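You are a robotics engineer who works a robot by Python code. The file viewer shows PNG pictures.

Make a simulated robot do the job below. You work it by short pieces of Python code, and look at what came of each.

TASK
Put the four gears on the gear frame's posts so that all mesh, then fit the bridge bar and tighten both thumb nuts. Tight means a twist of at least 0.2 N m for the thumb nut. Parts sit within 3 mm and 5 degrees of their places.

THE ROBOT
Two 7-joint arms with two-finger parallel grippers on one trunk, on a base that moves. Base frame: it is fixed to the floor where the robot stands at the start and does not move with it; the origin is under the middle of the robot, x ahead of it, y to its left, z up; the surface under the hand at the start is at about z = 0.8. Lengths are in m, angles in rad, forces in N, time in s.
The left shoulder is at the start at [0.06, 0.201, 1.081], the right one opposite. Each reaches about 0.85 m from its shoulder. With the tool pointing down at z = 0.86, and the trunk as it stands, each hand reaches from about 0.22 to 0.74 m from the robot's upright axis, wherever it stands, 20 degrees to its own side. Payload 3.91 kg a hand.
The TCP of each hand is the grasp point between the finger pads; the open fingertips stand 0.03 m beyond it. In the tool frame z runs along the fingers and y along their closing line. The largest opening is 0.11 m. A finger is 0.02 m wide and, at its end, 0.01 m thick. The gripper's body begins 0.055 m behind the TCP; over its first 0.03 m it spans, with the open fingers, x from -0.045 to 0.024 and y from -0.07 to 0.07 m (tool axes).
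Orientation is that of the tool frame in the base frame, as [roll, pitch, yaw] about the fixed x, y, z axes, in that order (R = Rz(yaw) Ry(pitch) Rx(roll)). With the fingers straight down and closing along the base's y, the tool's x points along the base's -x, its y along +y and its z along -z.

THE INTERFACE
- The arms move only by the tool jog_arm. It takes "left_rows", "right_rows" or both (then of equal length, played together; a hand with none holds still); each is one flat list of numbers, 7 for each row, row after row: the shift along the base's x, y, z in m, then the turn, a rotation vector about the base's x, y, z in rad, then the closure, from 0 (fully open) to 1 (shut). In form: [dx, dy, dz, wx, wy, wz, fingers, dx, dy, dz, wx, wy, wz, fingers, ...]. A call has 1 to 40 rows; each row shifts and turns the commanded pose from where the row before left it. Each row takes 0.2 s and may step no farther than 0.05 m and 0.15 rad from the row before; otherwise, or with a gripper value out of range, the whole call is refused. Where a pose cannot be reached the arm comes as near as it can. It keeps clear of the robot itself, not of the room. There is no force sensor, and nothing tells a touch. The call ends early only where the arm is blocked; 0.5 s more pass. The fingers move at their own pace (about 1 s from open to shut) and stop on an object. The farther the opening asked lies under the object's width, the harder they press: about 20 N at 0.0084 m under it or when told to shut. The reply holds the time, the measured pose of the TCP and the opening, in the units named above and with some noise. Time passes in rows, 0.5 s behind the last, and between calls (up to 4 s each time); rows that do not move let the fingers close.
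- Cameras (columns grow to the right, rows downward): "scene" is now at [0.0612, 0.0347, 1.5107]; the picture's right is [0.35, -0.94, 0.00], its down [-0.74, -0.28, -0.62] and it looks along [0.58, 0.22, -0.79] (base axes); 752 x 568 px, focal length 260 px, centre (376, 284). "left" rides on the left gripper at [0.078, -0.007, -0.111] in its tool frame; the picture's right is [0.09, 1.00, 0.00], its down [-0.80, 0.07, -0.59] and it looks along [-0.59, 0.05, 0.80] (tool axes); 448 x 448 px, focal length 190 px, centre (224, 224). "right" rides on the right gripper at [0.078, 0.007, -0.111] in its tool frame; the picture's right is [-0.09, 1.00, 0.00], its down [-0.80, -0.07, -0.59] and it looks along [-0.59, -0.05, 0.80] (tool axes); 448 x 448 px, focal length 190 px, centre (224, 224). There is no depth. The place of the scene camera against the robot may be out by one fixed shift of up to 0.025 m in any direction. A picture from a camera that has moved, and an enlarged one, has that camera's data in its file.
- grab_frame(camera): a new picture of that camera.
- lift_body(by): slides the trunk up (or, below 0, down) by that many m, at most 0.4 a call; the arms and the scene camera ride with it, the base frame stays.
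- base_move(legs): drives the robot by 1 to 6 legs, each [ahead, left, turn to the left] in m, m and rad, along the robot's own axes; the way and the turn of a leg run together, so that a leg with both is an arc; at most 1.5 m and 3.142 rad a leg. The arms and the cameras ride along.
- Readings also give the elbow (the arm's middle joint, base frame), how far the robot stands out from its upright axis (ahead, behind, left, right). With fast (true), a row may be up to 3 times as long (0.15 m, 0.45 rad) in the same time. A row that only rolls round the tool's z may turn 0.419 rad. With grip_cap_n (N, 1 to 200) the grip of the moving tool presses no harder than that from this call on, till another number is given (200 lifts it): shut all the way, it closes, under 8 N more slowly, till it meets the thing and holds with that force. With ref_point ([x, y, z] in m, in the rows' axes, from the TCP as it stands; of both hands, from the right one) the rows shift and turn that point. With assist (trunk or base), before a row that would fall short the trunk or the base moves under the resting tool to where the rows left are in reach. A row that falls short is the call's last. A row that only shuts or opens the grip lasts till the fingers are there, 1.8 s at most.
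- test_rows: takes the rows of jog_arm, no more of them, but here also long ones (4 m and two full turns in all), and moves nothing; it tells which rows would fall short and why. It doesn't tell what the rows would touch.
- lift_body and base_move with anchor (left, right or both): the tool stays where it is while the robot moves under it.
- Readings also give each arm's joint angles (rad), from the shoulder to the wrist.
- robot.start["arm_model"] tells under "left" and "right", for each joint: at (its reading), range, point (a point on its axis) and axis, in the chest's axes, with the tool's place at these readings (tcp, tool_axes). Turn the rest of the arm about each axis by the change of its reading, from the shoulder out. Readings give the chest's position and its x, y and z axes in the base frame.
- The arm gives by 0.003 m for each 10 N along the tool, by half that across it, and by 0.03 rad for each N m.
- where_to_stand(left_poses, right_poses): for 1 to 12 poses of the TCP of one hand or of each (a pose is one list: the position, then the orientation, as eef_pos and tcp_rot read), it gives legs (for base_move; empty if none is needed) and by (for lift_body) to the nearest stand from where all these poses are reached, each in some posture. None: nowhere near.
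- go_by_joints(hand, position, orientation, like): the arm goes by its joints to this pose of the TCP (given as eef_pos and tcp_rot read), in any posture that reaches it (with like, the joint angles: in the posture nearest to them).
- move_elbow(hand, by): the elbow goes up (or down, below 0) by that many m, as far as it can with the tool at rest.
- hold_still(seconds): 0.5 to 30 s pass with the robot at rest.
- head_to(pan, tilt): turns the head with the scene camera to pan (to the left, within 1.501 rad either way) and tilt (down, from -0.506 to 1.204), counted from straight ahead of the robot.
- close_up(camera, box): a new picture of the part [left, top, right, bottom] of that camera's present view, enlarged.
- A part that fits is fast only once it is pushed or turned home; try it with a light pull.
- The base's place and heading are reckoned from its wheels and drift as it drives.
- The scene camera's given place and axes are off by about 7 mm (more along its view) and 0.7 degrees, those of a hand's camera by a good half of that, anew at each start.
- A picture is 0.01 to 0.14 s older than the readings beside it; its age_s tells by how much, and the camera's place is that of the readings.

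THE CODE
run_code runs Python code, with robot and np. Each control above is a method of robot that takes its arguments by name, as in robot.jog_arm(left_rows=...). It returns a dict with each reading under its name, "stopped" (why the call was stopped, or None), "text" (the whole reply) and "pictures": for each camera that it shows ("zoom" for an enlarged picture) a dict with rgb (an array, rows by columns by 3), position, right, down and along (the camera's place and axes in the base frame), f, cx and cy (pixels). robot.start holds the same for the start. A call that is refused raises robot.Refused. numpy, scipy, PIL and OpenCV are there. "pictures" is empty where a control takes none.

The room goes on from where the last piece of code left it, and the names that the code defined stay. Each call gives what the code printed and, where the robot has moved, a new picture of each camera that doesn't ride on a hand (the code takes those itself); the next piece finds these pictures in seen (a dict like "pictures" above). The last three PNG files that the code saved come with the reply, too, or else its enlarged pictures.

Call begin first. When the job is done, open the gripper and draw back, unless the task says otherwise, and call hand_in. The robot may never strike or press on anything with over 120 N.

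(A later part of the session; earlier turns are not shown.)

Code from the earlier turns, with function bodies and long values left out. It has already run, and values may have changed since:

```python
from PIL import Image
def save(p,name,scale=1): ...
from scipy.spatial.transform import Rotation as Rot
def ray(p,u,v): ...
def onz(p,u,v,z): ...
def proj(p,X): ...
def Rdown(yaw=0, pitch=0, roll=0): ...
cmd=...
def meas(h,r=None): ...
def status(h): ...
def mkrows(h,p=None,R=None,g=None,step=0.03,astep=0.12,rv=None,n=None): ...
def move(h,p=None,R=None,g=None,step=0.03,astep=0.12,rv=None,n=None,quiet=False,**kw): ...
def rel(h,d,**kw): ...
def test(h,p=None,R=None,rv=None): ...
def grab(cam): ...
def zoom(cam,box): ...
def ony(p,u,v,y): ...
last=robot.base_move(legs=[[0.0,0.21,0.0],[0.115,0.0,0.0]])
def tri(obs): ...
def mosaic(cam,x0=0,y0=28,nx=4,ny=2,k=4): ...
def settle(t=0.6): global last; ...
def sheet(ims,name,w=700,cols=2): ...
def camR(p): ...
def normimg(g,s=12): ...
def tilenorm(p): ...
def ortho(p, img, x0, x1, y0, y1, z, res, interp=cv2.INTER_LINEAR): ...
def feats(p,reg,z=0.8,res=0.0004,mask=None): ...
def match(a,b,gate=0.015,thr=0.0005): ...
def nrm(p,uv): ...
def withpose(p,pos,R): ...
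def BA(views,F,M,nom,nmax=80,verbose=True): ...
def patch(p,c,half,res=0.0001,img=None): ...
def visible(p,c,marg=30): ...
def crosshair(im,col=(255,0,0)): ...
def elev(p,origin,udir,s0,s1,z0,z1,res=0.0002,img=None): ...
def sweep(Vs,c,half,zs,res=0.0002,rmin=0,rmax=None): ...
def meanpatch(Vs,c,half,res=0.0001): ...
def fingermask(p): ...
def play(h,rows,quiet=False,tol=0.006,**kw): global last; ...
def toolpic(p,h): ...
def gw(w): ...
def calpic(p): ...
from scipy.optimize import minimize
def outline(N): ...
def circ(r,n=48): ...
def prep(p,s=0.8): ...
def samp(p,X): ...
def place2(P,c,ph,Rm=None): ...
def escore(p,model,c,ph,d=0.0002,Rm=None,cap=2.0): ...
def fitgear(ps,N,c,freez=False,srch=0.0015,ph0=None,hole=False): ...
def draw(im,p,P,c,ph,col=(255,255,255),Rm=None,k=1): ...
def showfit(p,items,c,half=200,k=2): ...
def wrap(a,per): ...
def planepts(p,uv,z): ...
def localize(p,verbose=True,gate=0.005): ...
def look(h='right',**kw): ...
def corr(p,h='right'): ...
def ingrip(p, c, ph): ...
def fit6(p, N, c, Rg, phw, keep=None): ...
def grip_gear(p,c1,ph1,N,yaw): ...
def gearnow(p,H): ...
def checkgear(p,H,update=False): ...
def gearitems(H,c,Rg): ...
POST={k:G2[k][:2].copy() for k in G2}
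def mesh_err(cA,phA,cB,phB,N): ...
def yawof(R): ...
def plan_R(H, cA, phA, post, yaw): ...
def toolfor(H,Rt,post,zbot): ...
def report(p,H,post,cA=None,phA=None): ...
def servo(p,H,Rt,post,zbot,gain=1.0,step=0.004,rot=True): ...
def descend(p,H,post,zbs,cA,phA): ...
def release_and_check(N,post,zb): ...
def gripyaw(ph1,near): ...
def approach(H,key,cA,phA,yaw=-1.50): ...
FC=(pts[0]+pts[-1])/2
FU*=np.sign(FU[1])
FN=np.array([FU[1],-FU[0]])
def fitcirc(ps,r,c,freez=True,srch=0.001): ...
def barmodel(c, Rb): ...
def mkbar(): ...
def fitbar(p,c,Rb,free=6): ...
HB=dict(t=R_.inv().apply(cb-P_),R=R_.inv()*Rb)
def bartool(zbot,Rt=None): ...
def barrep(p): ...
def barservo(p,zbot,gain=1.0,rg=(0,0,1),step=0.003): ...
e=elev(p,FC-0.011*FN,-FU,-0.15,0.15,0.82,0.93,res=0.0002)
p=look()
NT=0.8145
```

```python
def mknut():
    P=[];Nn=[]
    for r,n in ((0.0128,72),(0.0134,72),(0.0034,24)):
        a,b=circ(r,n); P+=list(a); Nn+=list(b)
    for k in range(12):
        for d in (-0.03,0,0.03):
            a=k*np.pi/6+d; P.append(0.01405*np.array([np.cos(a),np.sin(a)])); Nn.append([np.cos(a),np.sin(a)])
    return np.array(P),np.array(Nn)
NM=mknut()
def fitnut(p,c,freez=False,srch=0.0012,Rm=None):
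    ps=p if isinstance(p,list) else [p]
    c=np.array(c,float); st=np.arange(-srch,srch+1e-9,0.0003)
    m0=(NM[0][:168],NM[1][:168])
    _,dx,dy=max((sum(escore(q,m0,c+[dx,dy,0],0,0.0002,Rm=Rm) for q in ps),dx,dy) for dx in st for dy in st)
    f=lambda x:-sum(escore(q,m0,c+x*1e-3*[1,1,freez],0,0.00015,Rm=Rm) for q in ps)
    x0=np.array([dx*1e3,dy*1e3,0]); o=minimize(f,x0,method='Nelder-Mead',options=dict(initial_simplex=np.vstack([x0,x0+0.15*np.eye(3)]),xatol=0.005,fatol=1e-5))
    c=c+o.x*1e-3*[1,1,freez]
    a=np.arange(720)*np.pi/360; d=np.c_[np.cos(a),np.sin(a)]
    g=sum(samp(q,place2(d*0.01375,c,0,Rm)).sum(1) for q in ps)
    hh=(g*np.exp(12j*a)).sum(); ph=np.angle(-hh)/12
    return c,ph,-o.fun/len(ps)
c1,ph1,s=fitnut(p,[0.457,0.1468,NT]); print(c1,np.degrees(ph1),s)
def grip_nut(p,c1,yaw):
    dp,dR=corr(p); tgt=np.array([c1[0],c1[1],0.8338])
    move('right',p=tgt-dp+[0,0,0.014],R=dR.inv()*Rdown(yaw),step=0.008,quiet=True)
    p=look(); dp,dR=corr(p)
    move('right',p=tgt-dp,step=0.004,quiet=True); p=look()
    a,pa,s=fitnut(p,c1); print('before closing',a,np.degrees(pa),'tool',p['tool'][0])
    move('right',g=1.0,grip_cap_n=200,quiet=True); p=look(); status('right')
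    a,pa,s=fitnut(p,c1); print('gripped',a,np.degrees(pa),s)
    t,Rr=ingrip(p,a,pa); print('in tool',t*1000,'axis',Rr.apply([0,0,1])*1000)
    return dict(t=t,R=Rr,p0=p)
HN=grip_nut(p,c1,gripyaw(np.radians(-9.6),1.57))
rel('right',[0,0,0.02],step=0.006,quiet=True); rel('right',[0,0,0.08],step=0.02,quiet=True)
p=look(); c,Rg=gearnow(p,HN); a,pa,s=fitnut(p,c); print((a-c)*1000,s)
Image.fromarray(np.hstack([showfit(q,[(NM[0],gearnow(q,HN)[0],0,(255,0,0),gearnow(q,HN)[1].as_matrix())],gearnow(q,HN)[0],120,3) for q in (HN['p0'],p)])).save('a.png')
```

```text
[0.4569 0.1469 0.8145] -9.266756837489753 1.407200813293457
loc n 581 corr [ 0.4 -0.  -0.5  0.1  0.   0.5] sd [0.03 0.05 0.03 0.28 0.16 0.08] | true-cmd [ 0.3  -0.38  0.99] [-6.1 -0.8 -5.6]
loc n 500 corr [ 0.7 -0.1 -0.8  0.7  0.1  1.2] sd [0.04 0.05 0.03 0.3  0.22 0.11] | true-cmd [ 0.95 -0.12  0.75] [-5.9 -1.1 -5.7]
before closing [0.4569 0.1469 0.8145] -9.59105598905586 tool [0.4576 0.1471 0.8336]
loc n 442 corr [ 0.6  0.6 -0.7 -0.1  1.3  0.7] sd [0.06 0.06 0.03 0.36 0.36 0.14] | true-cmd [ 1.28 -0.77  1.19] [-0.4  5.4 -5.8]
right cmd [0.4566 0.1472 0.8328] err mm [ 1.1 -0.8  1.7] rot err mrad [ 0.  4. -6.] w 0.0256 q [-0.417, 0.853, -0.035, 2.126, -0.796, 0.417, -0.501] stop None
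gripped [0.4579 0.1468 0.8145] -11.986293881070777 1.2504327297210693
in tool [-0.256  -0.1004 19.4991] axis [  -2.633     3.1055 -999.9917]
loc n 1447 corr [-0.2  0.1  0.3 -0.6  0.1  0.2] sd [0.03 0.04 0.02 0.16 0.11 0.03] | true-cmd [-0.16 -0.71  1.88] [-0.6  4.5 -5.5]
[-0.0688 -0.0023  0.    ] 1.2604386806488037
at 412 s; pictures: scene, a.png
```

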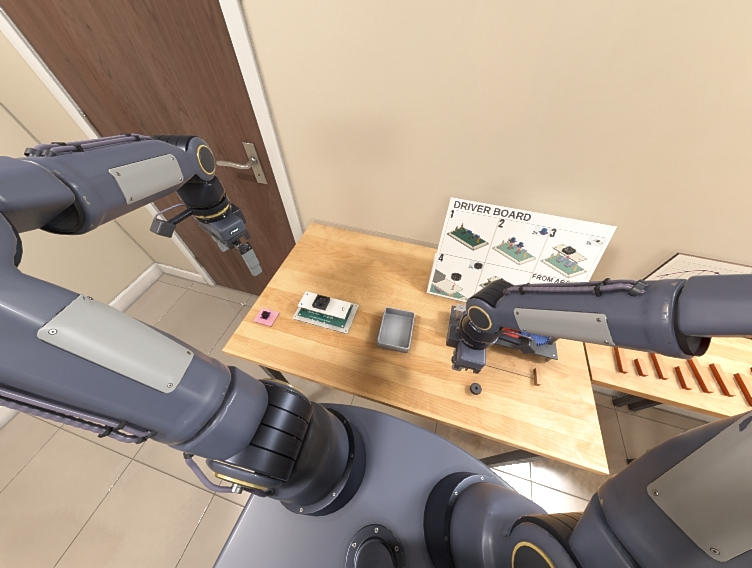

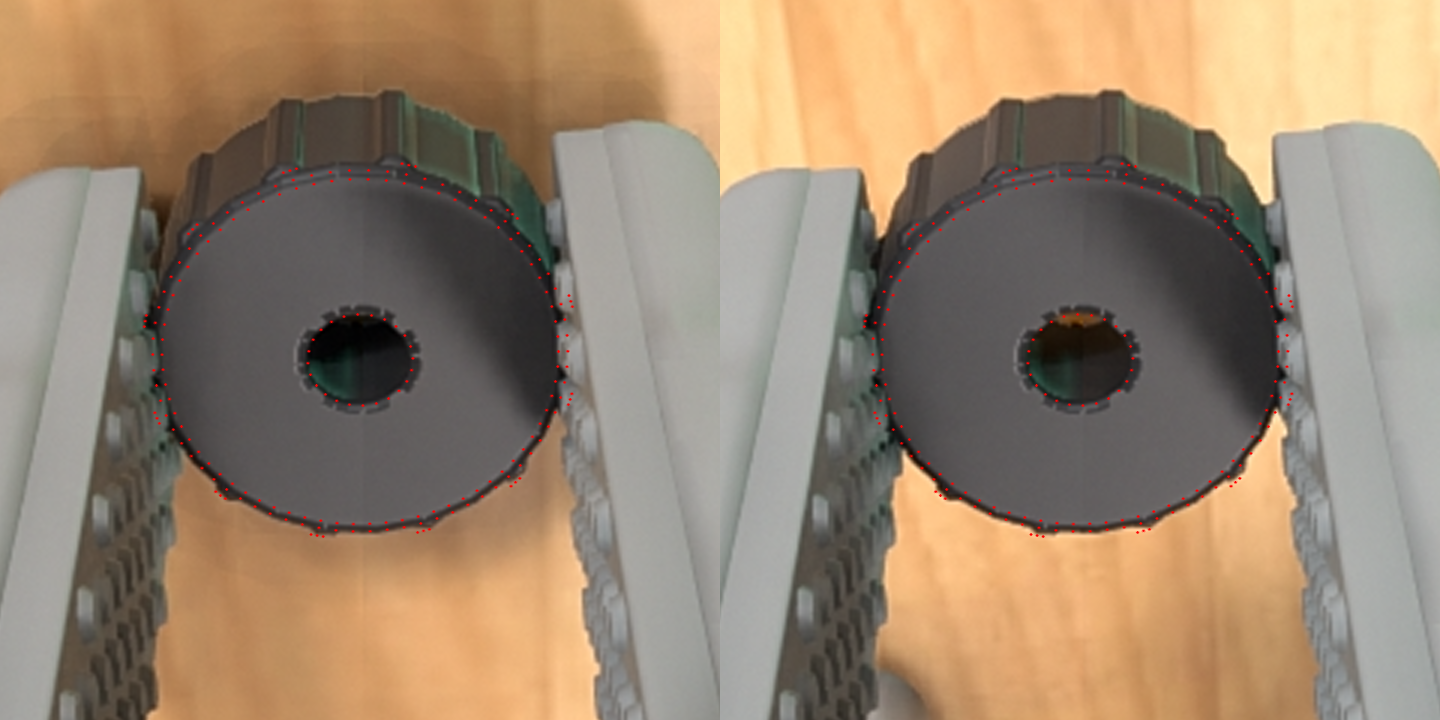

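```python
NH=0.0155; STUD=0.905; BART=0.8952
def nuttool(HN,Rt,post,zbot): return np.array([post[0],post[1],zbot+NH])-Rt.apply(HN['t'])
def nutR(HN,yaw):
    ph=yawof(Rdown(yaw)*HN['R']); return Rot.from_rotvec([0,0,ph])*HN['R'].inv()
def nutrep(p,HN,post):
    c,Rg=gearnow(p,HN); ax=Rg.apply([0,0,1]); b=c-NH*ax
    print('  nut bottom off',((b[:2]-post)*1000).round(2),'z %.4f'%b[2],'tilt',(ax[:2]*1000).round(1),'q',last['right_joint angles']); return b
move('right',p=[0.50,0.15,0.99],quiet=True)
Rt=nutR(HN,2.7)
move('right',p=nuttool(HN,Rt,POST['SL'],0.95),R=Rt)
move('right',p=nuttool(HN,Rt,POST['SL'],0.917),step=0.01)
print(last['text'].split('\n')[-9:-6])
Ro=Rdown(-1.50,-0.9)
test('left',p=[0.59,0.40,1.03],R=Ro)
move('left',p=[0.59,0.42,1.03],R=Ro)
test('left',p=[0.60,0.36,0.925])
move('left',p=[0.60,0.36,0.925],step=0.02); settle()
def side(target,half=28):
    q=grab('left'); q['cam']='left'; q['tcp_p'],q['tcp_R']=meas('left'); q=calpic(q)
    u,v=proj(q,target); z=zoom('left',[u-half,v-half,u+half,v+half])
    z['cam']='left'; z['tcp_p'],z['tcp_R']=meas('left'); return calpic(z)
save(grab('left'),'a.png',2); z=side([*POST['SL'],0.905]); save(z,'b.png',2)
```

```text
right cmd [0.6154 0.1591 0.985 ] err mm [ 1.  -0.5  1. ] rot err mrad [-2.  1.  1.] w 0.0256 q [-0.131, 0.787, 0.398, 1.492, -0.658, 1.166, -1.913] stop None
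right cmd [0.6154 0.1591 0.952 ] err mm [ 1.7 -2.   0.6] rot err mrad [-3. -3. -2.] w 0.0256 q [-0.124, 0.838, 0.372, 1.52, -0.689, 1.089, -1.888] stop None
['right_joint angles: [-0.124, 0.838, 0.372, 1.52, -0.689, 1.089, -1.888]', 'right_elbow: [0.4224, -0.039, 1.3023]', "right joints allow a turn about the tool's z of: [6.109, -1.222]"]
every row is in reach
left cmd [0.59 0.42 1.03] err mm [-0.6 -1.6 -1.4] rot err mrad [1. 0. 1.] w 0.1097 q [1.126, 0.953, 1.372, 1.656, -0.431, 1.129, -1.285] stop None
every row is in reach
left cmd [0.6   0.36  0.925] err mm [ 0.7 -2.  -2.1] rot err mrad [ 1.  2. -1.] w 0.1097 q [0.995, 1.141, 1.169, 1.717, -0.597, 0.874, -1.276] stop None
at 422 s; pictures: scene, a.png, b.png
```

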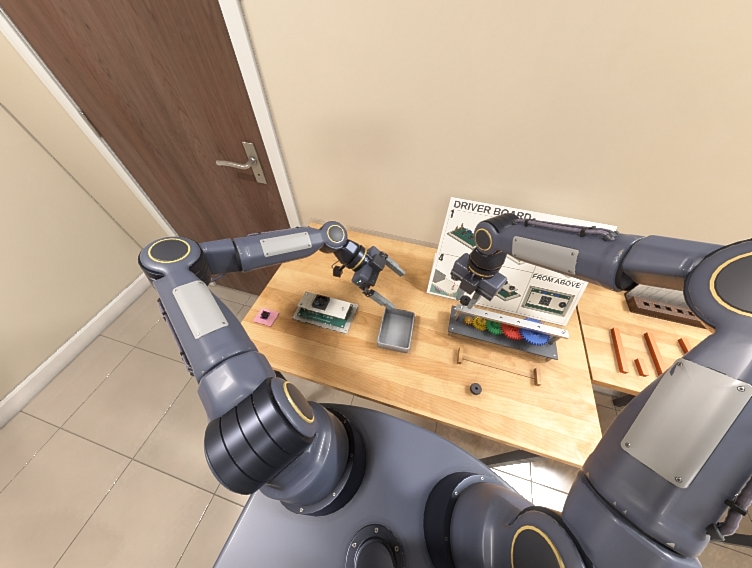

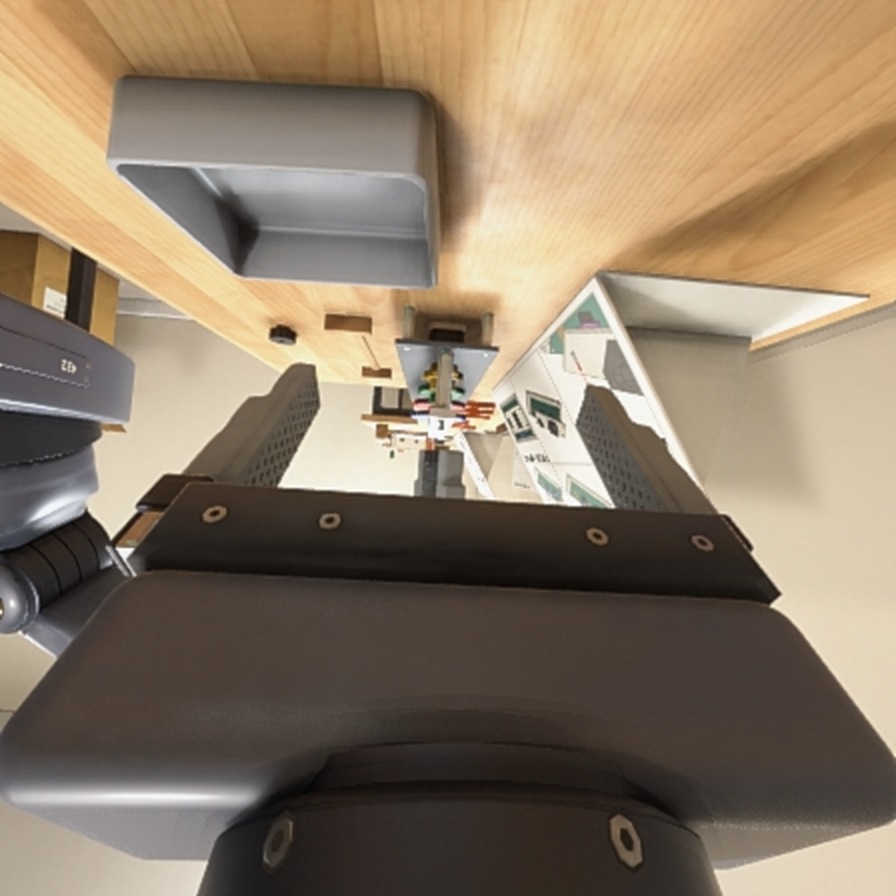

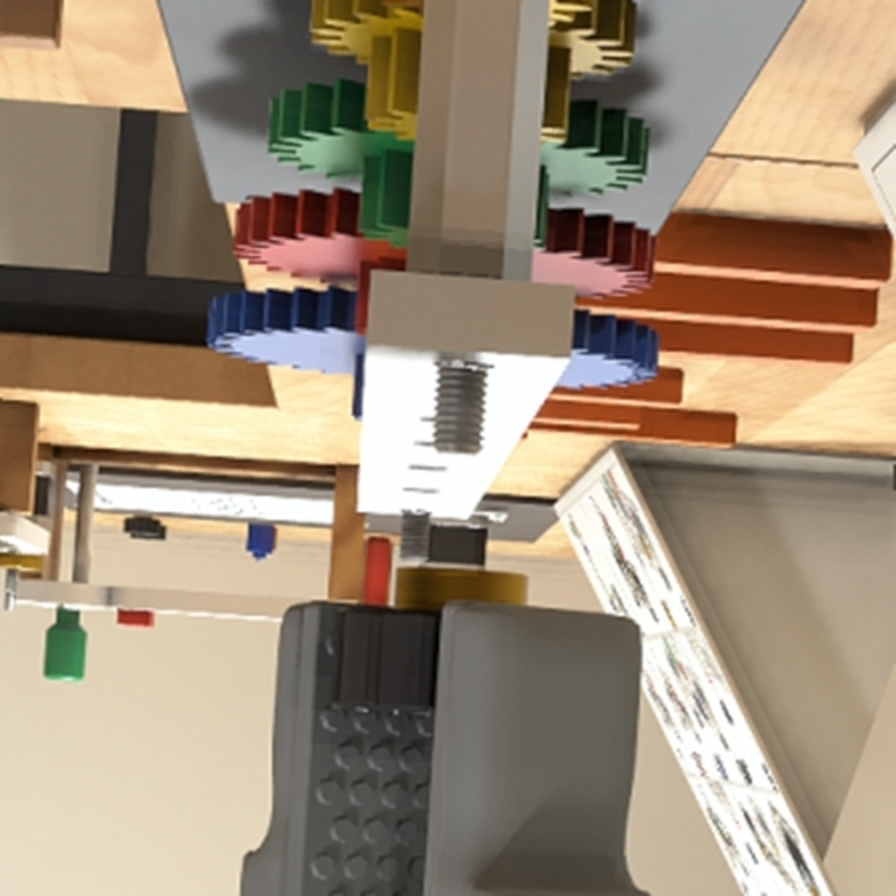

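```python
YAW={'y':2.7}
def turn_to(HN,post,yaw,zb0,zb1,comp=None,astep=0.15,g=None,quiet=True):
    y0=YAW['y']; n=max(1,int(np.ceil(abs(yaw-y0)/astep*1.02)),int(np.ceil(abs(zb1-zb0)/0.002)))
    rows=[]; P=cmd['right']['p'].copy(); R=cmd['right']['R']
    for i in range(1,n+1):
        y=y0+(yaw-y0)*i/n; Rt=nutR(HN,y); T=nuttool(HN,Rt,post,zb0+(zb1-zb0)*i/n)
        if comp is not None: T=T-comp(y)
        rows.append(list(map(float,list(T-P)+list((Rt*R.inv()).as_rotvec())+[cmd['right']['g'] if g is None else g]))); P=T; R=Rt
    play('right',rows,quiet=quiet); YAW['y']=yaw
dry=[]
for y in (2.7,1.8,0.9,0.0,-0.9,-1.8,-2.6):
    turn_to(HN,POST['SL'],y,0.917,0.917); p=look(); nutrep(p,HN,POST['SL']); dry.append((y,corr(p)[0]))
turn_to(HN,POST['SL'],2.7,0.917,0.917); p=look(); nutrep(p,HN,POST['SL'])
Image.new('RGB',(8,8)).save('a.png')
```

```text
loc n 1610 corr [-0.8  0.7 -0.6 -0.4 -0.3  0.2] sd [0.03 0.03 0.02 0.09 0.11 0.03] | true-cmd [ 1.08 -1.01  0.6 ] [-3.2 -2.1 -3. ]
  nut bottom off [ 1.15 -1.13] z 0.9176 tilt [-2.1  3.2] q [-0.124, 0.834, 0.374, 1.522, -0.688, 1.091, -1.888]
loc n 1232 corr [ 0.9 -0.4  0.9 -0.6 -0.   0.9] sd [0.03 0.03 0.02 0.1  0.09 0.05] | true-cmd [ 0.96 -0.98  0.56] [-3.1 -0.3 -0.1]
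  nut bottom off [ 0.97 -1.09] z 0.9176 tilt [-0.3  3.1] q [-0.244, 0.808, 0.185, 1.522, -0.541, 1.031, -1.089]
loc n 826 corr [-0.2  0.7 -0.7  0.9  0.4 -0.8] sd [0.04 0.04 0.02 0.15 0.13 0.06] | true-cmd [ 1.25 -0.57  0.63] [-4.1  4.4  1.4]
  nut bottom off [ 1.09 -0.72] z 0.9176 tilt [4.4 4.1] q [-0.375, 0.801, -0.016, 1.518, -0.377, 0.988, -0.304]
loc n 1332 corr [-0.7  1.3 -0.6 -1.4  0.4  0.5] sd [0.06 0.05 0.02 0.15 0.22 0.04] | true-cmd [ 1.2  -0.37  0.85] [-1.6 -1.5 -2.9]
  nut bottom off [ 1.26 -0.43] z 0.9178 tilt [-1.5  1.6] q [-0.52, 0.81, -0.23, 1.527, -0.201, 0.944, 0.476]
loc n 2225 corr [-0.1  0.7 -0.2 -1.7 -0.7 -0. ] sd [0.03 0.01 0.01 0.04 0.08 0.02] | true-cmd [ 1.96 -1.34  0.89] [ 2.4 -0.7 -2.9]
  nut bottom off [ 1.98 -1.25] z 0.9179 tilt [-0.7 -2.4] q [-0.656, 0.845, -0.449, 1.525, 0.0, 0.932, 1.227]
loc n 1371 corr [-0.8 -0.4 -0.2  0.8  0.4 -0.5] sd [0.03 0.03 0.03 0.1  0.12 0.04] | true-cmd [ 1.71 -1.32  0.72] [-0.4 -0.1  0.3]
  nut bottom off [ 1.72 -1.33] z 0.9177 tilt [-0.1  0.4] q [-0.789, 0.911, -0.668, 1.524, 0.216, 0.949, 1.97]
loc n 1226 corr [ 0.1  0.8  0.2 -1.3 -0.2 -0.8] sd [0.02 0.03 0.02 0.09 0.09 0.04] | true-cmd [ 1.83 -0.67  1.04] [-3.4 -0.2 -5.6]
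  nut bottom off [ 1.83 -0.78] z 0.9180 tilt [-0.1  3.4] q [-0.892, 0.993, -0.857, 1.518, 0.415, 0.995, 2.637]
loc n 1726 corr [ 1.4 -0.2 -0.6 -0.4 -0.1 -0. ] sd [0.03 0.03 0.02 0.08 0.11 0.03] | true-cmd [ 1.11 -0.47  0.8 ] [-4.8 -6.3 -7.3]
  nut bottom off [ 1.33 -0.63] z 0.9178 tilt [-6.2  4.8] q [-0.122, 0.834, 0.379, 1.524, -0.696, 1.089, -1.878]
at 446 s; pictures: scene, a.png
```

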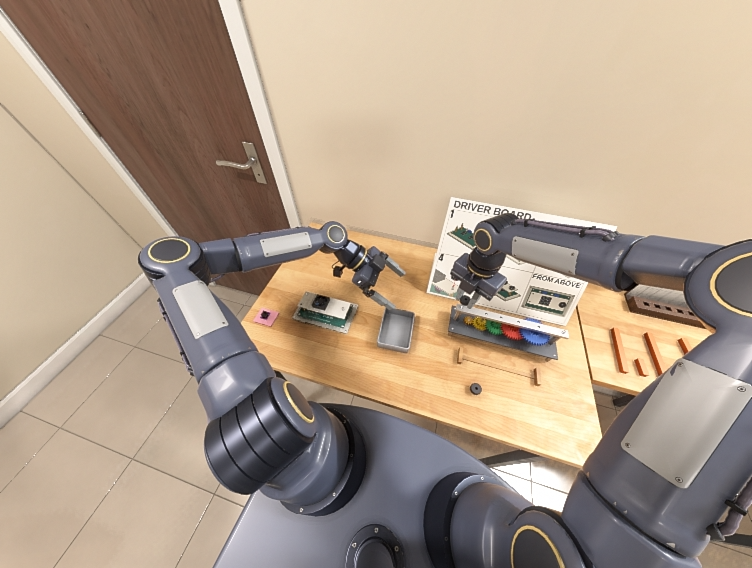

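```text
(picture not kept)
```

```python
comp=lambda y: np.array([1.45-0.16*y,-0.95,0.75])*1e-3
def sideview(post,z=0.903,half=22):
    q=side([*post,z],half); return q['rgb'][::-1,::-1]
ims=[]; zprev=0.917
for zb in (0.909,0.9065,0.904,0.902,0.900,0.898):
    turn_to(HN,POST['SL'],2.7,zprev,zb,comp); zprev=zb
    p=look(); b=nutrep(p,HN,POST['SL']); c,Rg=gearnow(p,HN); a,pa,s=fitnut(p,c,srch=0.0006); print('  slip',((a-c)*1000).round(2),s)
    ims.append(sideview(POST['SL']))
    if b[2]-zb>0.0012 or np.linalg.norm(a-c)>0.0006: print('contact'); break
sheet(ims,'a.png',w=448,cols=3)
```

```text
loc n 1649 corr [ 0.2  0.  -0.4  0.5 -0.  -0.7] sd [0.03 0.03 0.02 0.08 0.11 0.03] | true-cmd [ 1.4  -1.11  0.97] [-4.7 -6.2 -7.6]
  nut bottom off [ 0.59 -0.33] z 0.9092 tilt [-6.1  4.7] q [-0.122, 0.846, 0.372, 1.532, -0.705, 1.07, -1.869]
  slip [-0.08  0.01  0.  ] 1.4557759761810303
loc n 1536 corr [ 0.2 -0.9 -1.2  0.1  0.2 -0.2] sd [0.03 0.03 0.02 0.09 0.12 0.03] | true-cmd [ 1.08 -1.04  0.83] [-4.7 -6.2 -7.7]
  nut bottom off [ 0.28 -0.25] z 0.9066 tilt [-6.1  4.7] q [-0.12, 0.85, 0.37, 1.536, -0.707, 1.063, -1.868]
  slip [-0.08  0.    0.  ] 1.453661322593689
loc n 1621 corr [ 0.5  0.3  0.   0.5  0.5 -1. ] sd [0.03 0.03 0.02 0.08 0.11 0.03] | true-cmd [ 0.65 -1.49  1.  ] [-4.4 -6.1 -7.8]
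  nut bottom off [-0.15 -0.69] z 0.9043 tilt [-6.1  4.4] q [-0.119, 0.853, 0.368, 1.539, -0.71, 1.058, -1.866]
  slip [-0.08  0.01  0.  ] 1.453336238861084
loc n 1638 corr [ 1.1  0.4  0.1  0.   0.1 -0.1] sd [0.03 0.03 0.02 0.08 0.11 0.03] | true-cmd [ 0.85 -1.16  1.16] [-2.5 -2.  -2.5]
  nut bottom off [-0.1 -0.3] z 0.9024 tilt [-2.   2.5] q [-0.117, 0.859, 0.368, 1.536, -0.709, 1.058, -1.873]
  slip [-0.09  0.03  0.  ] 1.4469225406646729
loc n 1519 corr [ 1.   0.8 -0.  -0.6  0.6 -0.3] sd [0.03 0.03 0.02 0.09 0.12 0.03] | true-cmd [ 0.73 -0.94  0.77] [-2.6 -1.3 -2.1]
  nut bottom off [-0.24 -0.08] z 0.9000 tilt [-1.3  2.6] q [-0.115, 0.862, 0.367, 1.536, -0.71, 1.052, -1.873]
  slip [-0.11  0.03  0.  ] 1.4585210084915161
loc n 1495 corr [ 0.6 -0.6 -0.6 -0.2  0.7  0.6] sd [0.03 0.03 0.02 0.09 0.12 0.03] | true-cmd [ 0.44 -0.76  1.42] [-1.5 -1.8 -1.9]
  nut bottom off [-0.52  0.14] z 0.8987 tilt [-1.8  1.5] q [-0.115, 0.864, 0.367, 1.538, -0.712, 1.049, -1.871]
  slip [0.07 0.05 0.  ] 1.442330002784729
at 455 s; pictures: scene, a.png
```

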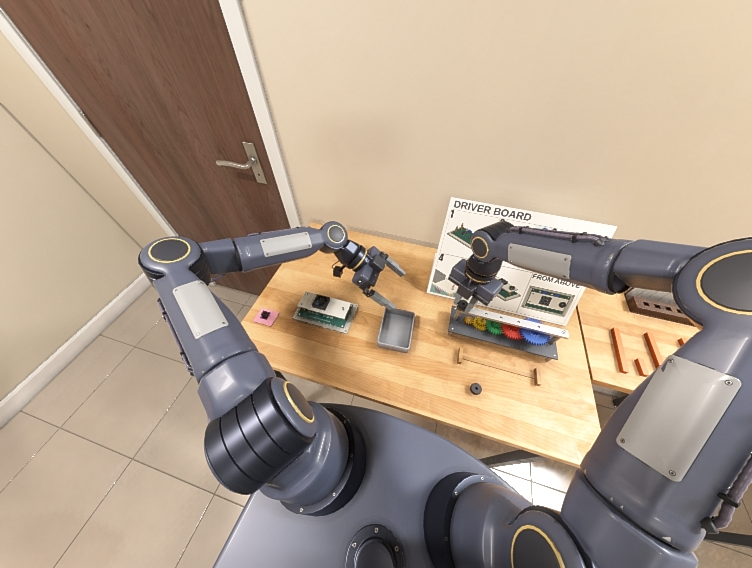

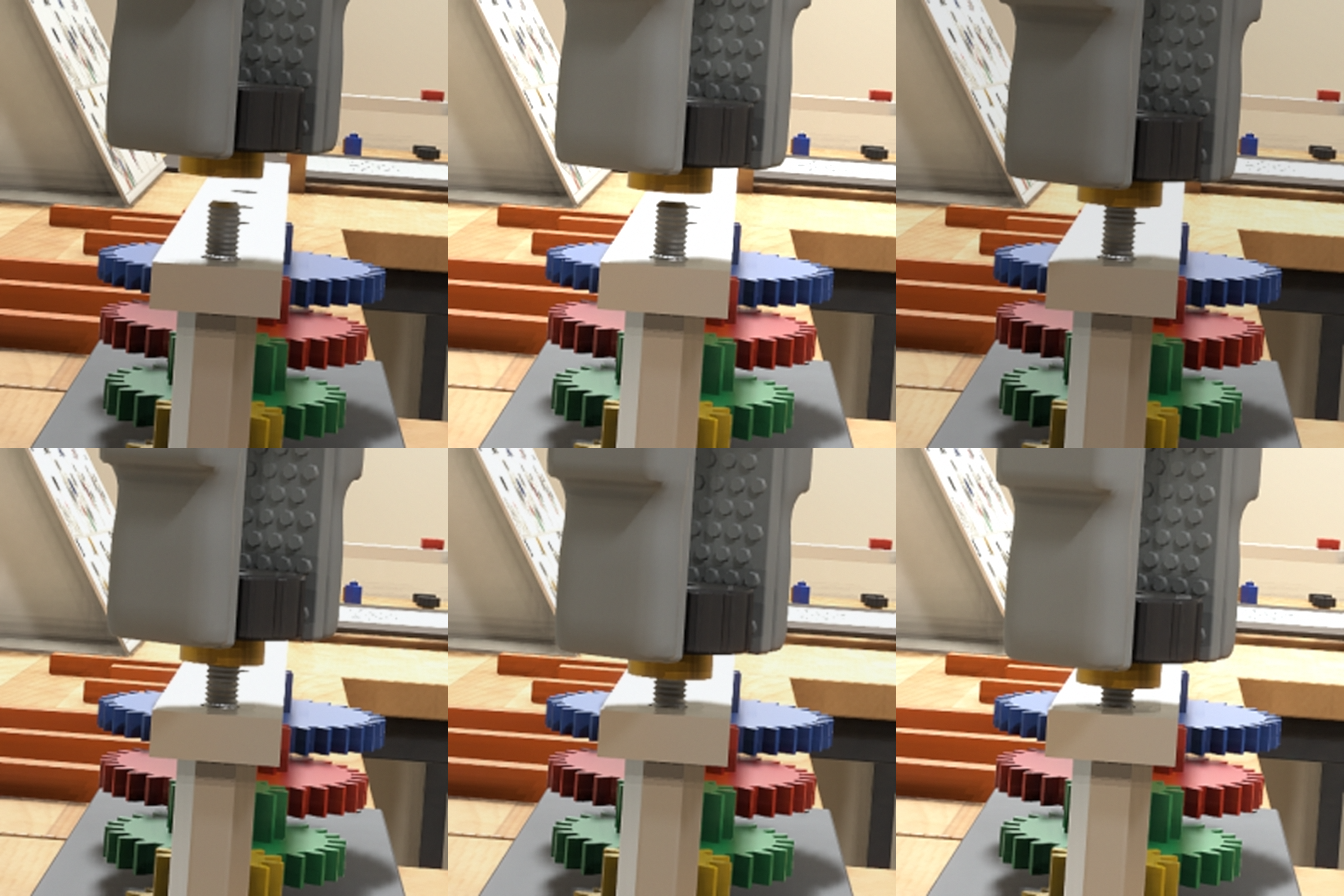

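```python
ims=[]
for zb in (0.897,):
    turn_to(HN,POST['SL'],2.7,zprev,zb,comp); zprev=zb
    p=look(); b=nutrep(p,HN,POST['SL']); c,Rg=gearnow(p,HN); a,pa,s=fitnut(p,c,srch=0.0006); print('  slip',((a-c)*1000).round(2),s)
    ims.append(sideview(POST['SL']))
    ims.append(showfit(p,[],c,112,2))
sheet(ims,'a.png',w=600,cols=2)
```

```text
loc n 1523 corr [ 0.5 -0.5 -0.5 -0.4  0.4  0.6] sd [0.03 0.03 0.02 0.09 0.12 0.03] | true-cmd [ 0.41 -0.7   2.43] [-1.9 -2.3 -1.9]
  nut bottom off [-0.52  0.18] z 0.8987 tilt [-2.3  1.9] q [-0.115, 0.866, 0.367, 1.538, -0.712, 1.047, -1.871]
  slip [-0.02  0.05  0.  ] 1.4513273239135742
at 456 s; pictures: scene, a.png
```

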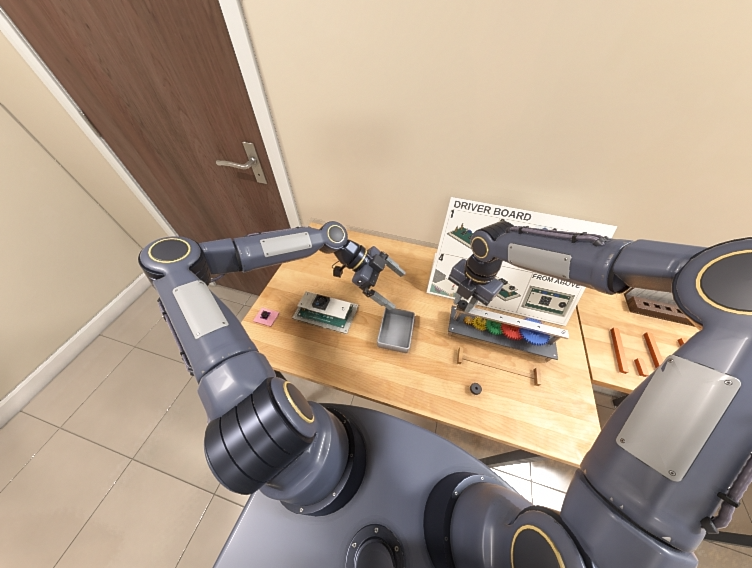

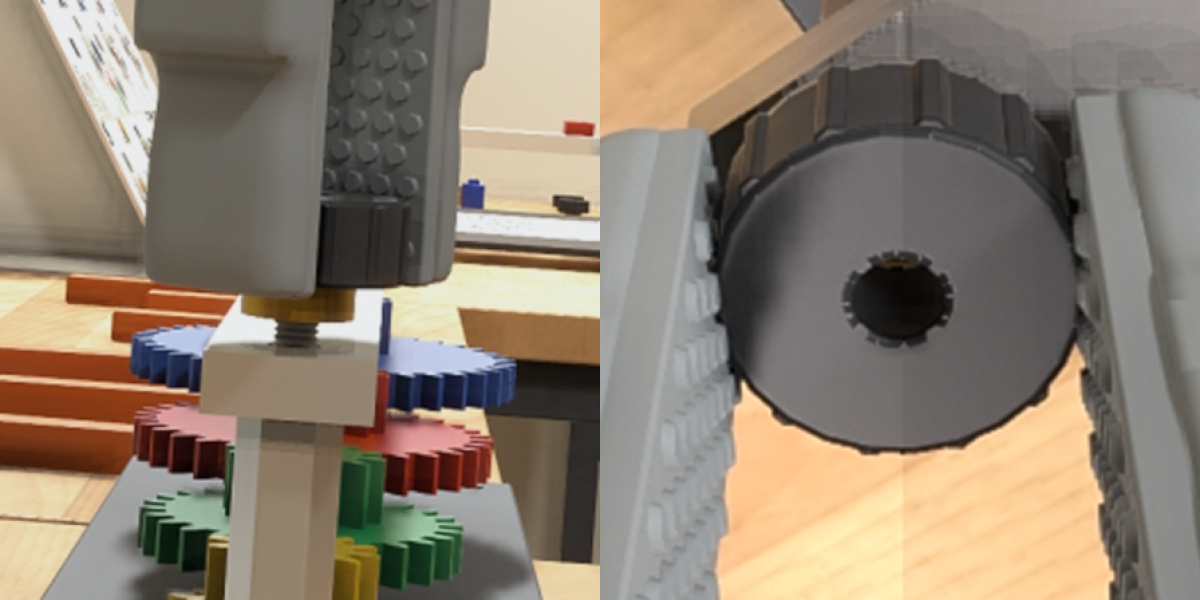

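```python
def ribphase(p,c):
    # phase of the ribs from the side of the nut that faces the camera (top edge)
    P,R=p['tool']; y0=yawof(R)
    a=y0+np.pi+np.linspace(-np.pi/3,np.pi/3,240,endpoint=False); d=np.c_[np.cos(a),np.sin(a)]
    g=samp(p,place2(d*0.01375,c,0)).sum(1); g=g-np.polyval(np.polyfit(a-a.mean(),g,2),a-a.mean())
    return np.angle(-(g*np.exp(12j*a)).sum())/12
ims=[]
for y,zb in ((1.39,0.897),(0.08,0.8968),(-1.23,0.8966),(-2.536,0.8964)):
    turn_to(HN,POST['SL'],y,zprev,zb,comp,astep=0.12); zprev=zb
    p=look(); b=nutrep(p,HN,POST['SL']); c,Rg=gearnow(p,HN); a,pa,s=fitnut(p,c,srch=0.0006)
    print('  slip',((a-c)*1000).round(2),'rib vs tool',np.degrees(wrap(ribphase(p,a)-yawof(p['tool'][1]),np.pi/6)).round(1))
    ims+= [sideview(POST['SL']),showfit(p,[],c,112,2)]
sheet(ims[0::2]+ims[1::2],'a.png',w=420,cols=4)
```

```text
loc n 1167 corr [ 0.2 -0.6 -0.6 -0.6  0.4  1. ] sd [0.03 0.03 0.02 0.11 0.1  0.06] | true-cmd [ 1.3  -0.39  2.17] [-0.2  0.   3. ]
  nut bottom off [0.07 0.56] z 0.8984 tilt [0.  0.2] q [-0.295, 0.833, 0.087, 1.538, -0.48, 0.958, -0.721]
  slip [0.14 0.35 0.  ] rib vs tool -14.3
loc n 1244 corr [ 0.4 -0.4 -0.6  0.5 -0.2  0.4] sd [0.06 0.05 0.03 0.17 0.23 0.06] | true-cmd [ 1.93 -0.83  2.26] [-0.8 -0.8 -0.9]
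  nut bottom off [0.52 0.09] z 0.8983 tilt [-0.8  0.8] q [-0.503, 0.841, -0.223, 1.543, -0.208, 0.895, 0.4]
  slip [ 0.03 -0.08  0.  ] rib vs tool -14.0
loc n 1802 corr [ 0.1  0.7 -0.   0.2 -0.2 -0.5] sd [0.02 0.02 0.01 0.06 0.09 0.03] | true-cmd [ 1.9  -1.44  2.2 ] [-1.5  0.7 -1. ]
  nut bottom off [ 0.23 -0.54] z 0.8980 tilt [0.7 1.5] q [-0.709, 0.906, -0.545, 1.541, 0.11, 0.888, 1.48]
  slip [-0.06 -0.11  0.  ] rib vs tool -13.4
loc n 1115 corr [ 0.1  0.2 -0.2 -1.6 -1.   0.5] sd [0.02 0.03 0.02 0.1  0.1  0.04] | true-cmd [ 1.4  -1.28  2.19] [-1.7 -0.3 -1.7]
  nut bottom off [-0.45 -0.39] z 0.8978 tilt [-0.3  1.7] q [-0.883, 1.028, -0.85, 1.539, 0.45, 0.949, 2.546]
  slip [0.02 0.1  0.  ] rib vs tool -13.7
at 469 s; pictures: scene, a.png
```

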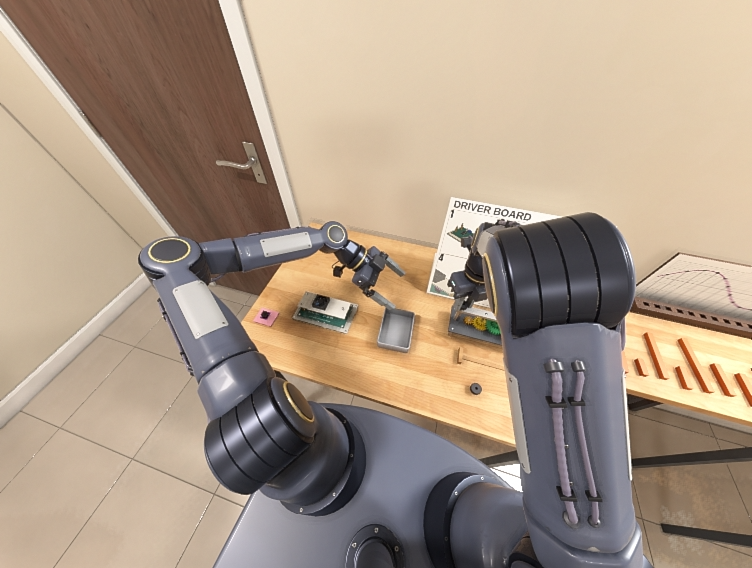

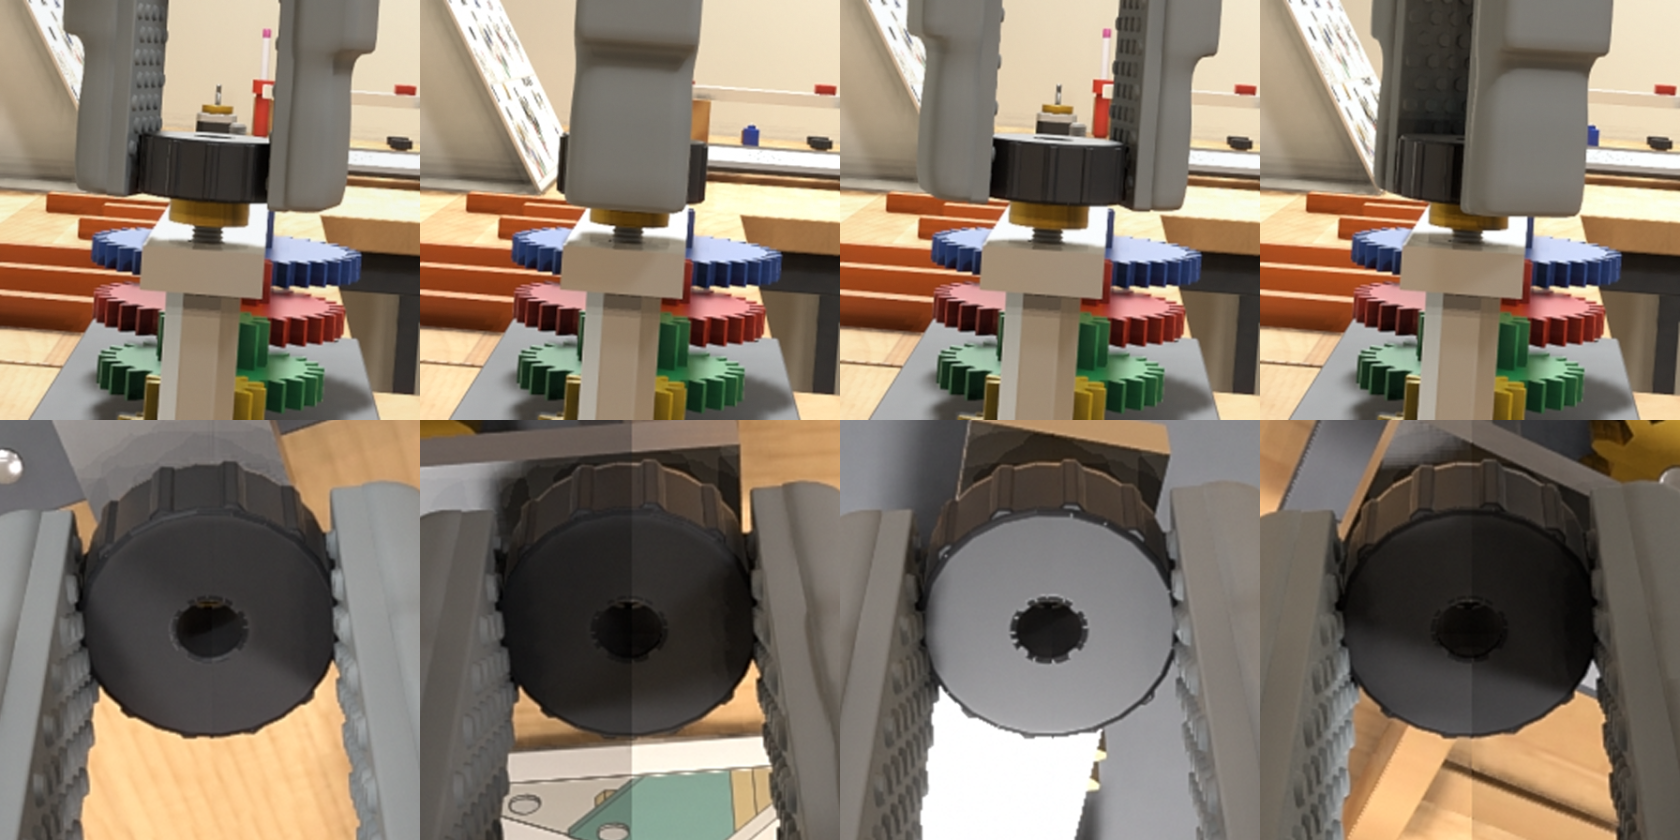

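```python
def lag():
    p_,R_=meas('right'); return (R_*cmd['right']['R'].inv()).as_rotvec()[2]*1000
def nutstate(HN,post,ims=None):
    p=look(); b=nutrep(p,HN,post); c,Rg=gearnow(p,HN); a,pa,s=fitnut(p,c,srch=0.0009)
    rp=ribphase(p,a)
    print('  slip',((a-c)*1000).round(2),'rib vs tool',np.degrees(wrap(rp-yawof(p['tool'][1])-np.pi/12,np.pi/6)).round(1),'rib world',np.degrees(rp).round(1),'lag',(corr(p)[1].as_rotvec()[2]*1000).round(1),'w',last['right_gripper_width'])
    if ims is not None: ims+=[sideview(post),showfit(p,[],c,112,2)]
    return p,b
def regrip(HN,post,znut,zprev,back=np.radians(300)):
    turn_to(HN,post,YAW['y'],zprev,znut,comp)
    move('right',g=gw(0.040),quiet=True); settle(0.5)
    turn_to(HN,post,YAW['y']+back,znut,znut,comp); settle(0.5)
    move('right',g=1.0,quiet=True); settle(0.5)
def sweep_down(HN,post,z0,yend,dstep=0.44,press=0.0006,maxlag=9):
    y0=YAW['y']; n=int(np.ceil((y0-yend)/dstep)); zp=z0; L=[]
    for i in range(1,n+1):
        y=y0+(yend-y0)*i/n; z=z0-press-0.001*(y0-y)/2/np.pi
        turn_to(HN,post,y,zp,z,comp,astep=0.12); zp=z; L.append(round(lag()))
        if L[-1]>maxlag: print('lag!'); break
    print('lags',L); return zp
ims=[]; znut=0.8978
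for k in range(2):
    regrip(HN,POST['SL'],znut,zprev); nutstate(HN,POST['SL'])
    zprev=sweep_down(HN,POST['SL'],znut,-2.536); p,b=nutstate(HN,POST['SL'],ims); znut-=0.00083
    if YAW['y']>-2.5: break
sheet(ims,'a.png',w=420,cols=4)
```

```text
loc n 1559 corr [ 0.5  0.7 -0.1  0.3  0.4 -1.3] sd [0.03 0.03 0.02 0.09 0.12 0.03] | true-cmd [ 2.12 -1.34  1.63] [-8.1  0.1  1.4]
  nut bottom off [ 1.09 -0.67] z 0.8987 tilt [0.1 8.1] q [-0.115, 0.871, 0.368, 1.529, -0.717, 1.059, -1.873]
  slip [-1.06  0.61  0.  ] rib vs tool 0.5 rib world -9.7 lag 1.4 w 0.0253
lags [-5, 0, -2, -6, -5, -5, -4, -3, -4, -5, -1, -8]
loc n 1199 corr [ 0.8  0.5 -0.5 -0.6 -0.2  0.1] sd [0.02 0.03 0.02 0.09 0.1  0.04] | true-cmd [ 2.75 -0.48  2.09] [ 3.9 -1.8 -7.3]
  nut bottom off [0.96 0.61] z 0.8977 tilt [-1.8 -3.9] q [-0.876, 1.023, -0.843, 1.539, 0.449, 0.944, 2.552]
  slip [-1.04 -0.6   0.  ] rib vs tool 2.2 rib world -8.6 lag -7.3 w 0.0253
loc n 1558 corr [-0.1 -0.  -0.4 -0.1  0.7 -0.1] sd [0.03 0.03 0.02 0.09 0.11 0.03] | true-cmd [ 3.07 -1.95  1.77] [-4.1 -1.6 -6.9]
  nut bottom off [ 2.11 -1.14] z 0.8980 tilt [-1.6  4.1] q [-0.11, 0.871, 0.372, 1.529, -0.719, 1.056, -1.866]
  slip [-1.99  1.09  0.  ] rib vs tool 1.0 rib world -9.7 lag -6.9 w 0.0254
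lags [-9, -6, -6, -6, -3, 1, -7, -4, -7, 2, -3, -8]
loc n 1108 corr [ 0.4  0.4 -0.   0.6 -0.6  0.2] sd [0.02 0.04 0.02 0.14 0.1  0.05] | true-cmd [3.56 0.1  2.33] [ 5.4 -3.5 -6.6]
  nut bottom off [1.83 1.24] z 0.8971 tilt [-3.6 -5.4] q [-0.873, 1.023, -0.838, 1.538, 0.447, 0.941, 2.553]
  slip [-1.75 -1.1   0.  ] rib vs tool 1.9 rib world -8.8 lag -6.6 w 0.0254
at 521 s; pictures: scene, a.png
```

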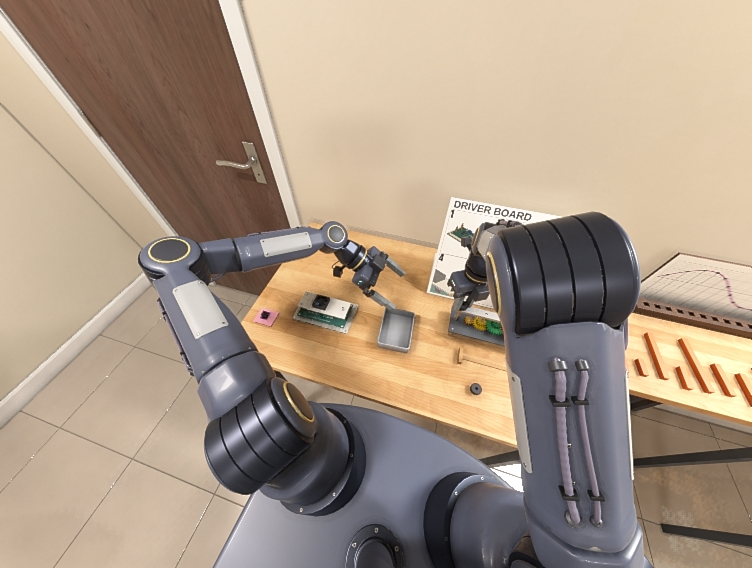

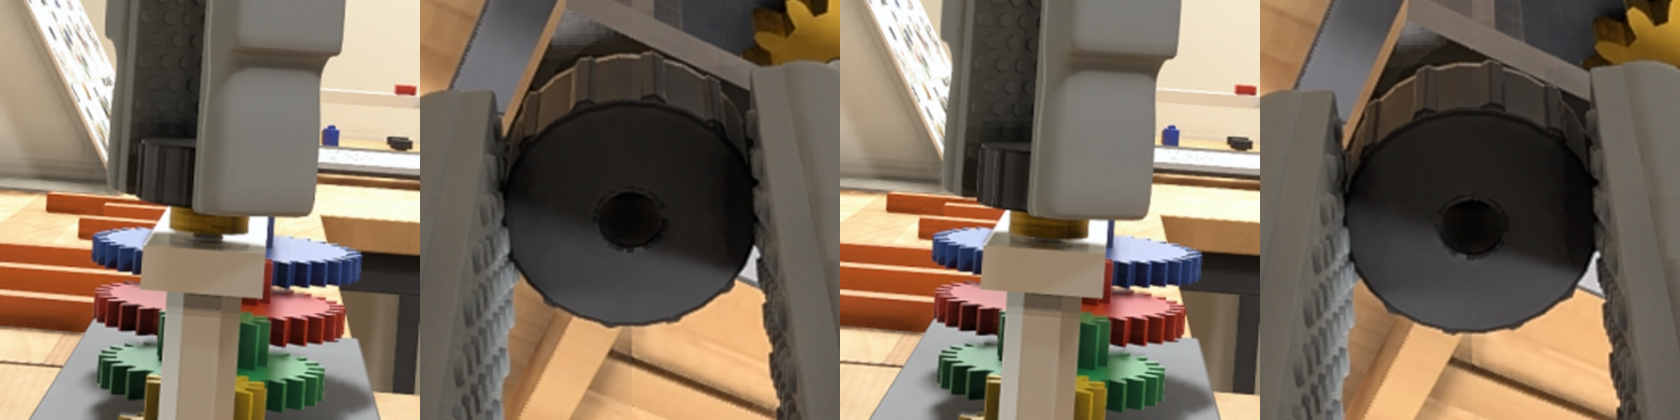

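```python
OFF=np.array([1.45,-0.95,0.75])*1e-3
comp=lambda y: OFF+np.array([-0.16e-3*y,0,0])
def nutz(p,post,z0):
    m0=(NM[0][:168],NM[1][:168]); zs=np.arange(-0.002,0.002,0.00005)+z0+NH
    return zs[np.argmax([escore(p,m0,np.array([*post,z]),0,0.00015) for z in zs])]-NH
def regrip(HN,post,znut,zprev,back=np.radians(300)):
    global OFF
    turn_to(HN,post,YAW['y'],zprev,znut,comp)
    move('right',g=gw(0.040),quiet=True); settle(0.5)
    pa_=look(); za=nutz(pa_,post,znut)
    turn_to(HN,post,YAW['y']+back,znut,znut,comp)
    for i in range(4):
        p=look(); c,Rg=gearnow(p,HN); e=c-np.array([*post,znut+NH]); print('  free err',(e*1000).round(2))
        if np.linalg.norm(e[:2])<0.0005 and abs(e[2])<0.0006: break
        OFF=OFF+e*(0.9 if i==0 else 0.6); turn_to(HN,post,YAW['y'],znut,znut,comp)
    zb=nutz(p,post,znut); print('  nut underside z from two views',za,zb,'OFF',OFF*1000)
    move('right',g=1.0,quiet=True); settle(0.5)
    return (za+zb)/2
HN['t']=np.array([0,-0.00012,HN['t'][2]])
znut=regrip(HN,POST['SL'],0.8961,zprev)
ims=[]; p,b=nutstate(HN,POST['SL'],ims)
sheet(ims,'a.png',w=600,cols=2)
print(last['chest position'],last['chest axes'])
```

```text
loc n 1090 corr [ 0.7  0.4  0.1 -1.   0.4 -0.4] sd [0.02 0.04 0.02 0.15 0.1  0.05] | true-cmd [ 3.41 -0.94  2.46] [-3.8 -5.6 -6.6]
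loc n 1522 corr [ 0.6  0.  -0.3 -0.5 -1.2  0.2] sd [0.03 0.03 0.02 0.09 0.12 0.03] | true-cmd [ 2.65 -0.89  2.44] [-0.8  4.4 -6.8]
  free err [1.54 0.05 1.7 ]
loc n 1490 corr [ 1.  -0.3 -0.8 -0.9  0.8 -1.1] sd [0.03 0.03 0.02 0.09 0.11 0.03] | true-cmd [ 2.23 -1.18  2.36] [-0.9  4.4 -7.3]
  free err [-0.27 -0.29  0.08]
  nut underside z from two views 0.8971 0.8971 OFF [ 2.8395 -0.9066  2.2755]
loc n 1536 corr [ 0.6 -0.2 -0.7 -1.1  0.7 -1. ] sd [0.03 0.03 0.02 0.09 0.12 0.03] | true-cmd [ 2.8  -1.29  2.79] [ 2.4 -3.9 -7.4]
  nut bottom off [ 0.53 -0.3 ] z 0.8966 tilt [-3.9 -2.4] q [-0.106, 0.867, 0.375, 1.543, -0.723, 1.042, -1.861]
  slip [-0.68  0.51  0.  ] rib vs tool 1.0 rib world -9.8 lag -7.4 w 0.0256
[0.1169, 0.2122, 1.0793] [[1.0, -0.0026, -0.0025], [0.0026, 1.0, -0.001], [0.0025, 0.001, 1.0]]
at 534 s; pictures: scene, a.png
```

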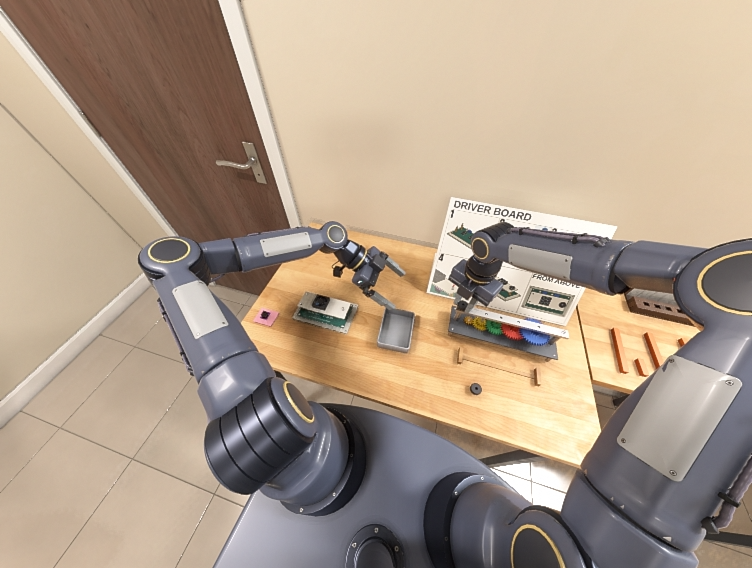

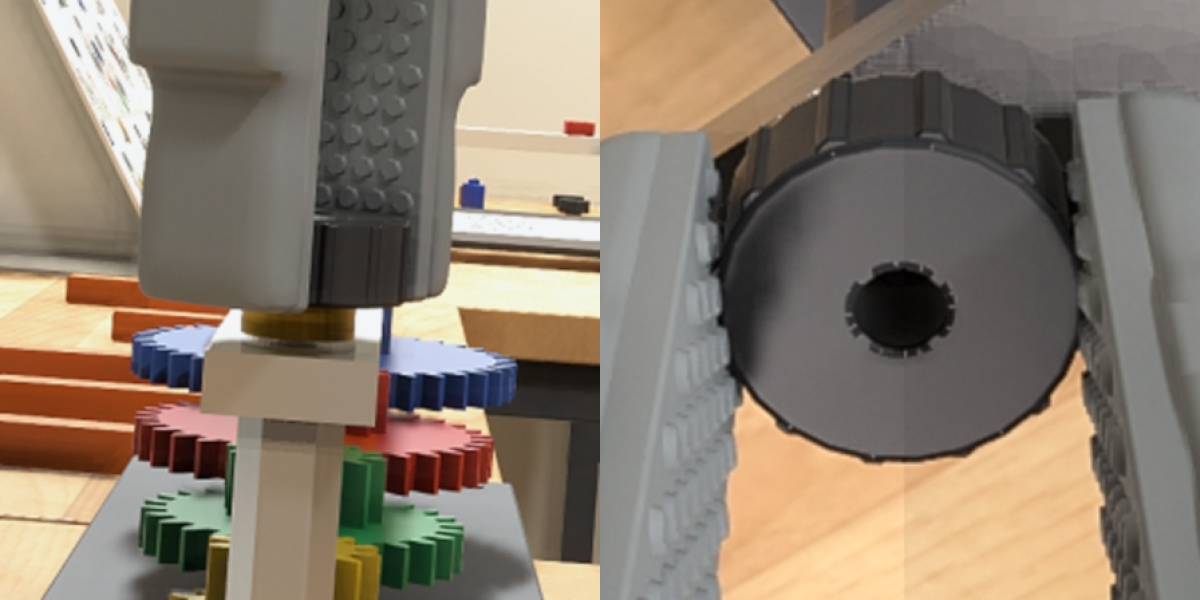

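```python
znut=0.8962
ims=[]
zprev=sweep_down(HN,POST['SL'],znut,-2.536,dstep=0.25,maxlag=6,press=0.0003); p,b=nutstate(HN,POST['SL'],ims)
print(YAW)
sheet(ims,'a.png',w=600,cols=2)
```

```text
lags [0, -5, -3, -6, -9, -4, -2, -5, -5, -8, -9, -8, -5, -9, -6, -1, -7, -5, 0, -6, -6]
loc n 1097 corr [ 0.4  1.4 -0.8  0.4 -0.   0.8] sd [0.02 0.03 0.02 0.1  0.1  0.04] | true-cmd [ 3.68 -0.72  2.99] [ 3.2 -1.6 -6.3]
  nut bottom off [0.49 0.3 ] z 0.8958 tilt [-1.6 -3.2] q [-0.873, 1.023, -0.838, 1.543, 0.445, 0.937, 2.552]
  slip [-0.68 -0.34  0.  ] rib vs tool 1.8 rib world -8.8 lag -6.3 w 0.0256
{'y': np.float64(-2.536)}
at 554 s; pictures: scene, a.png
```

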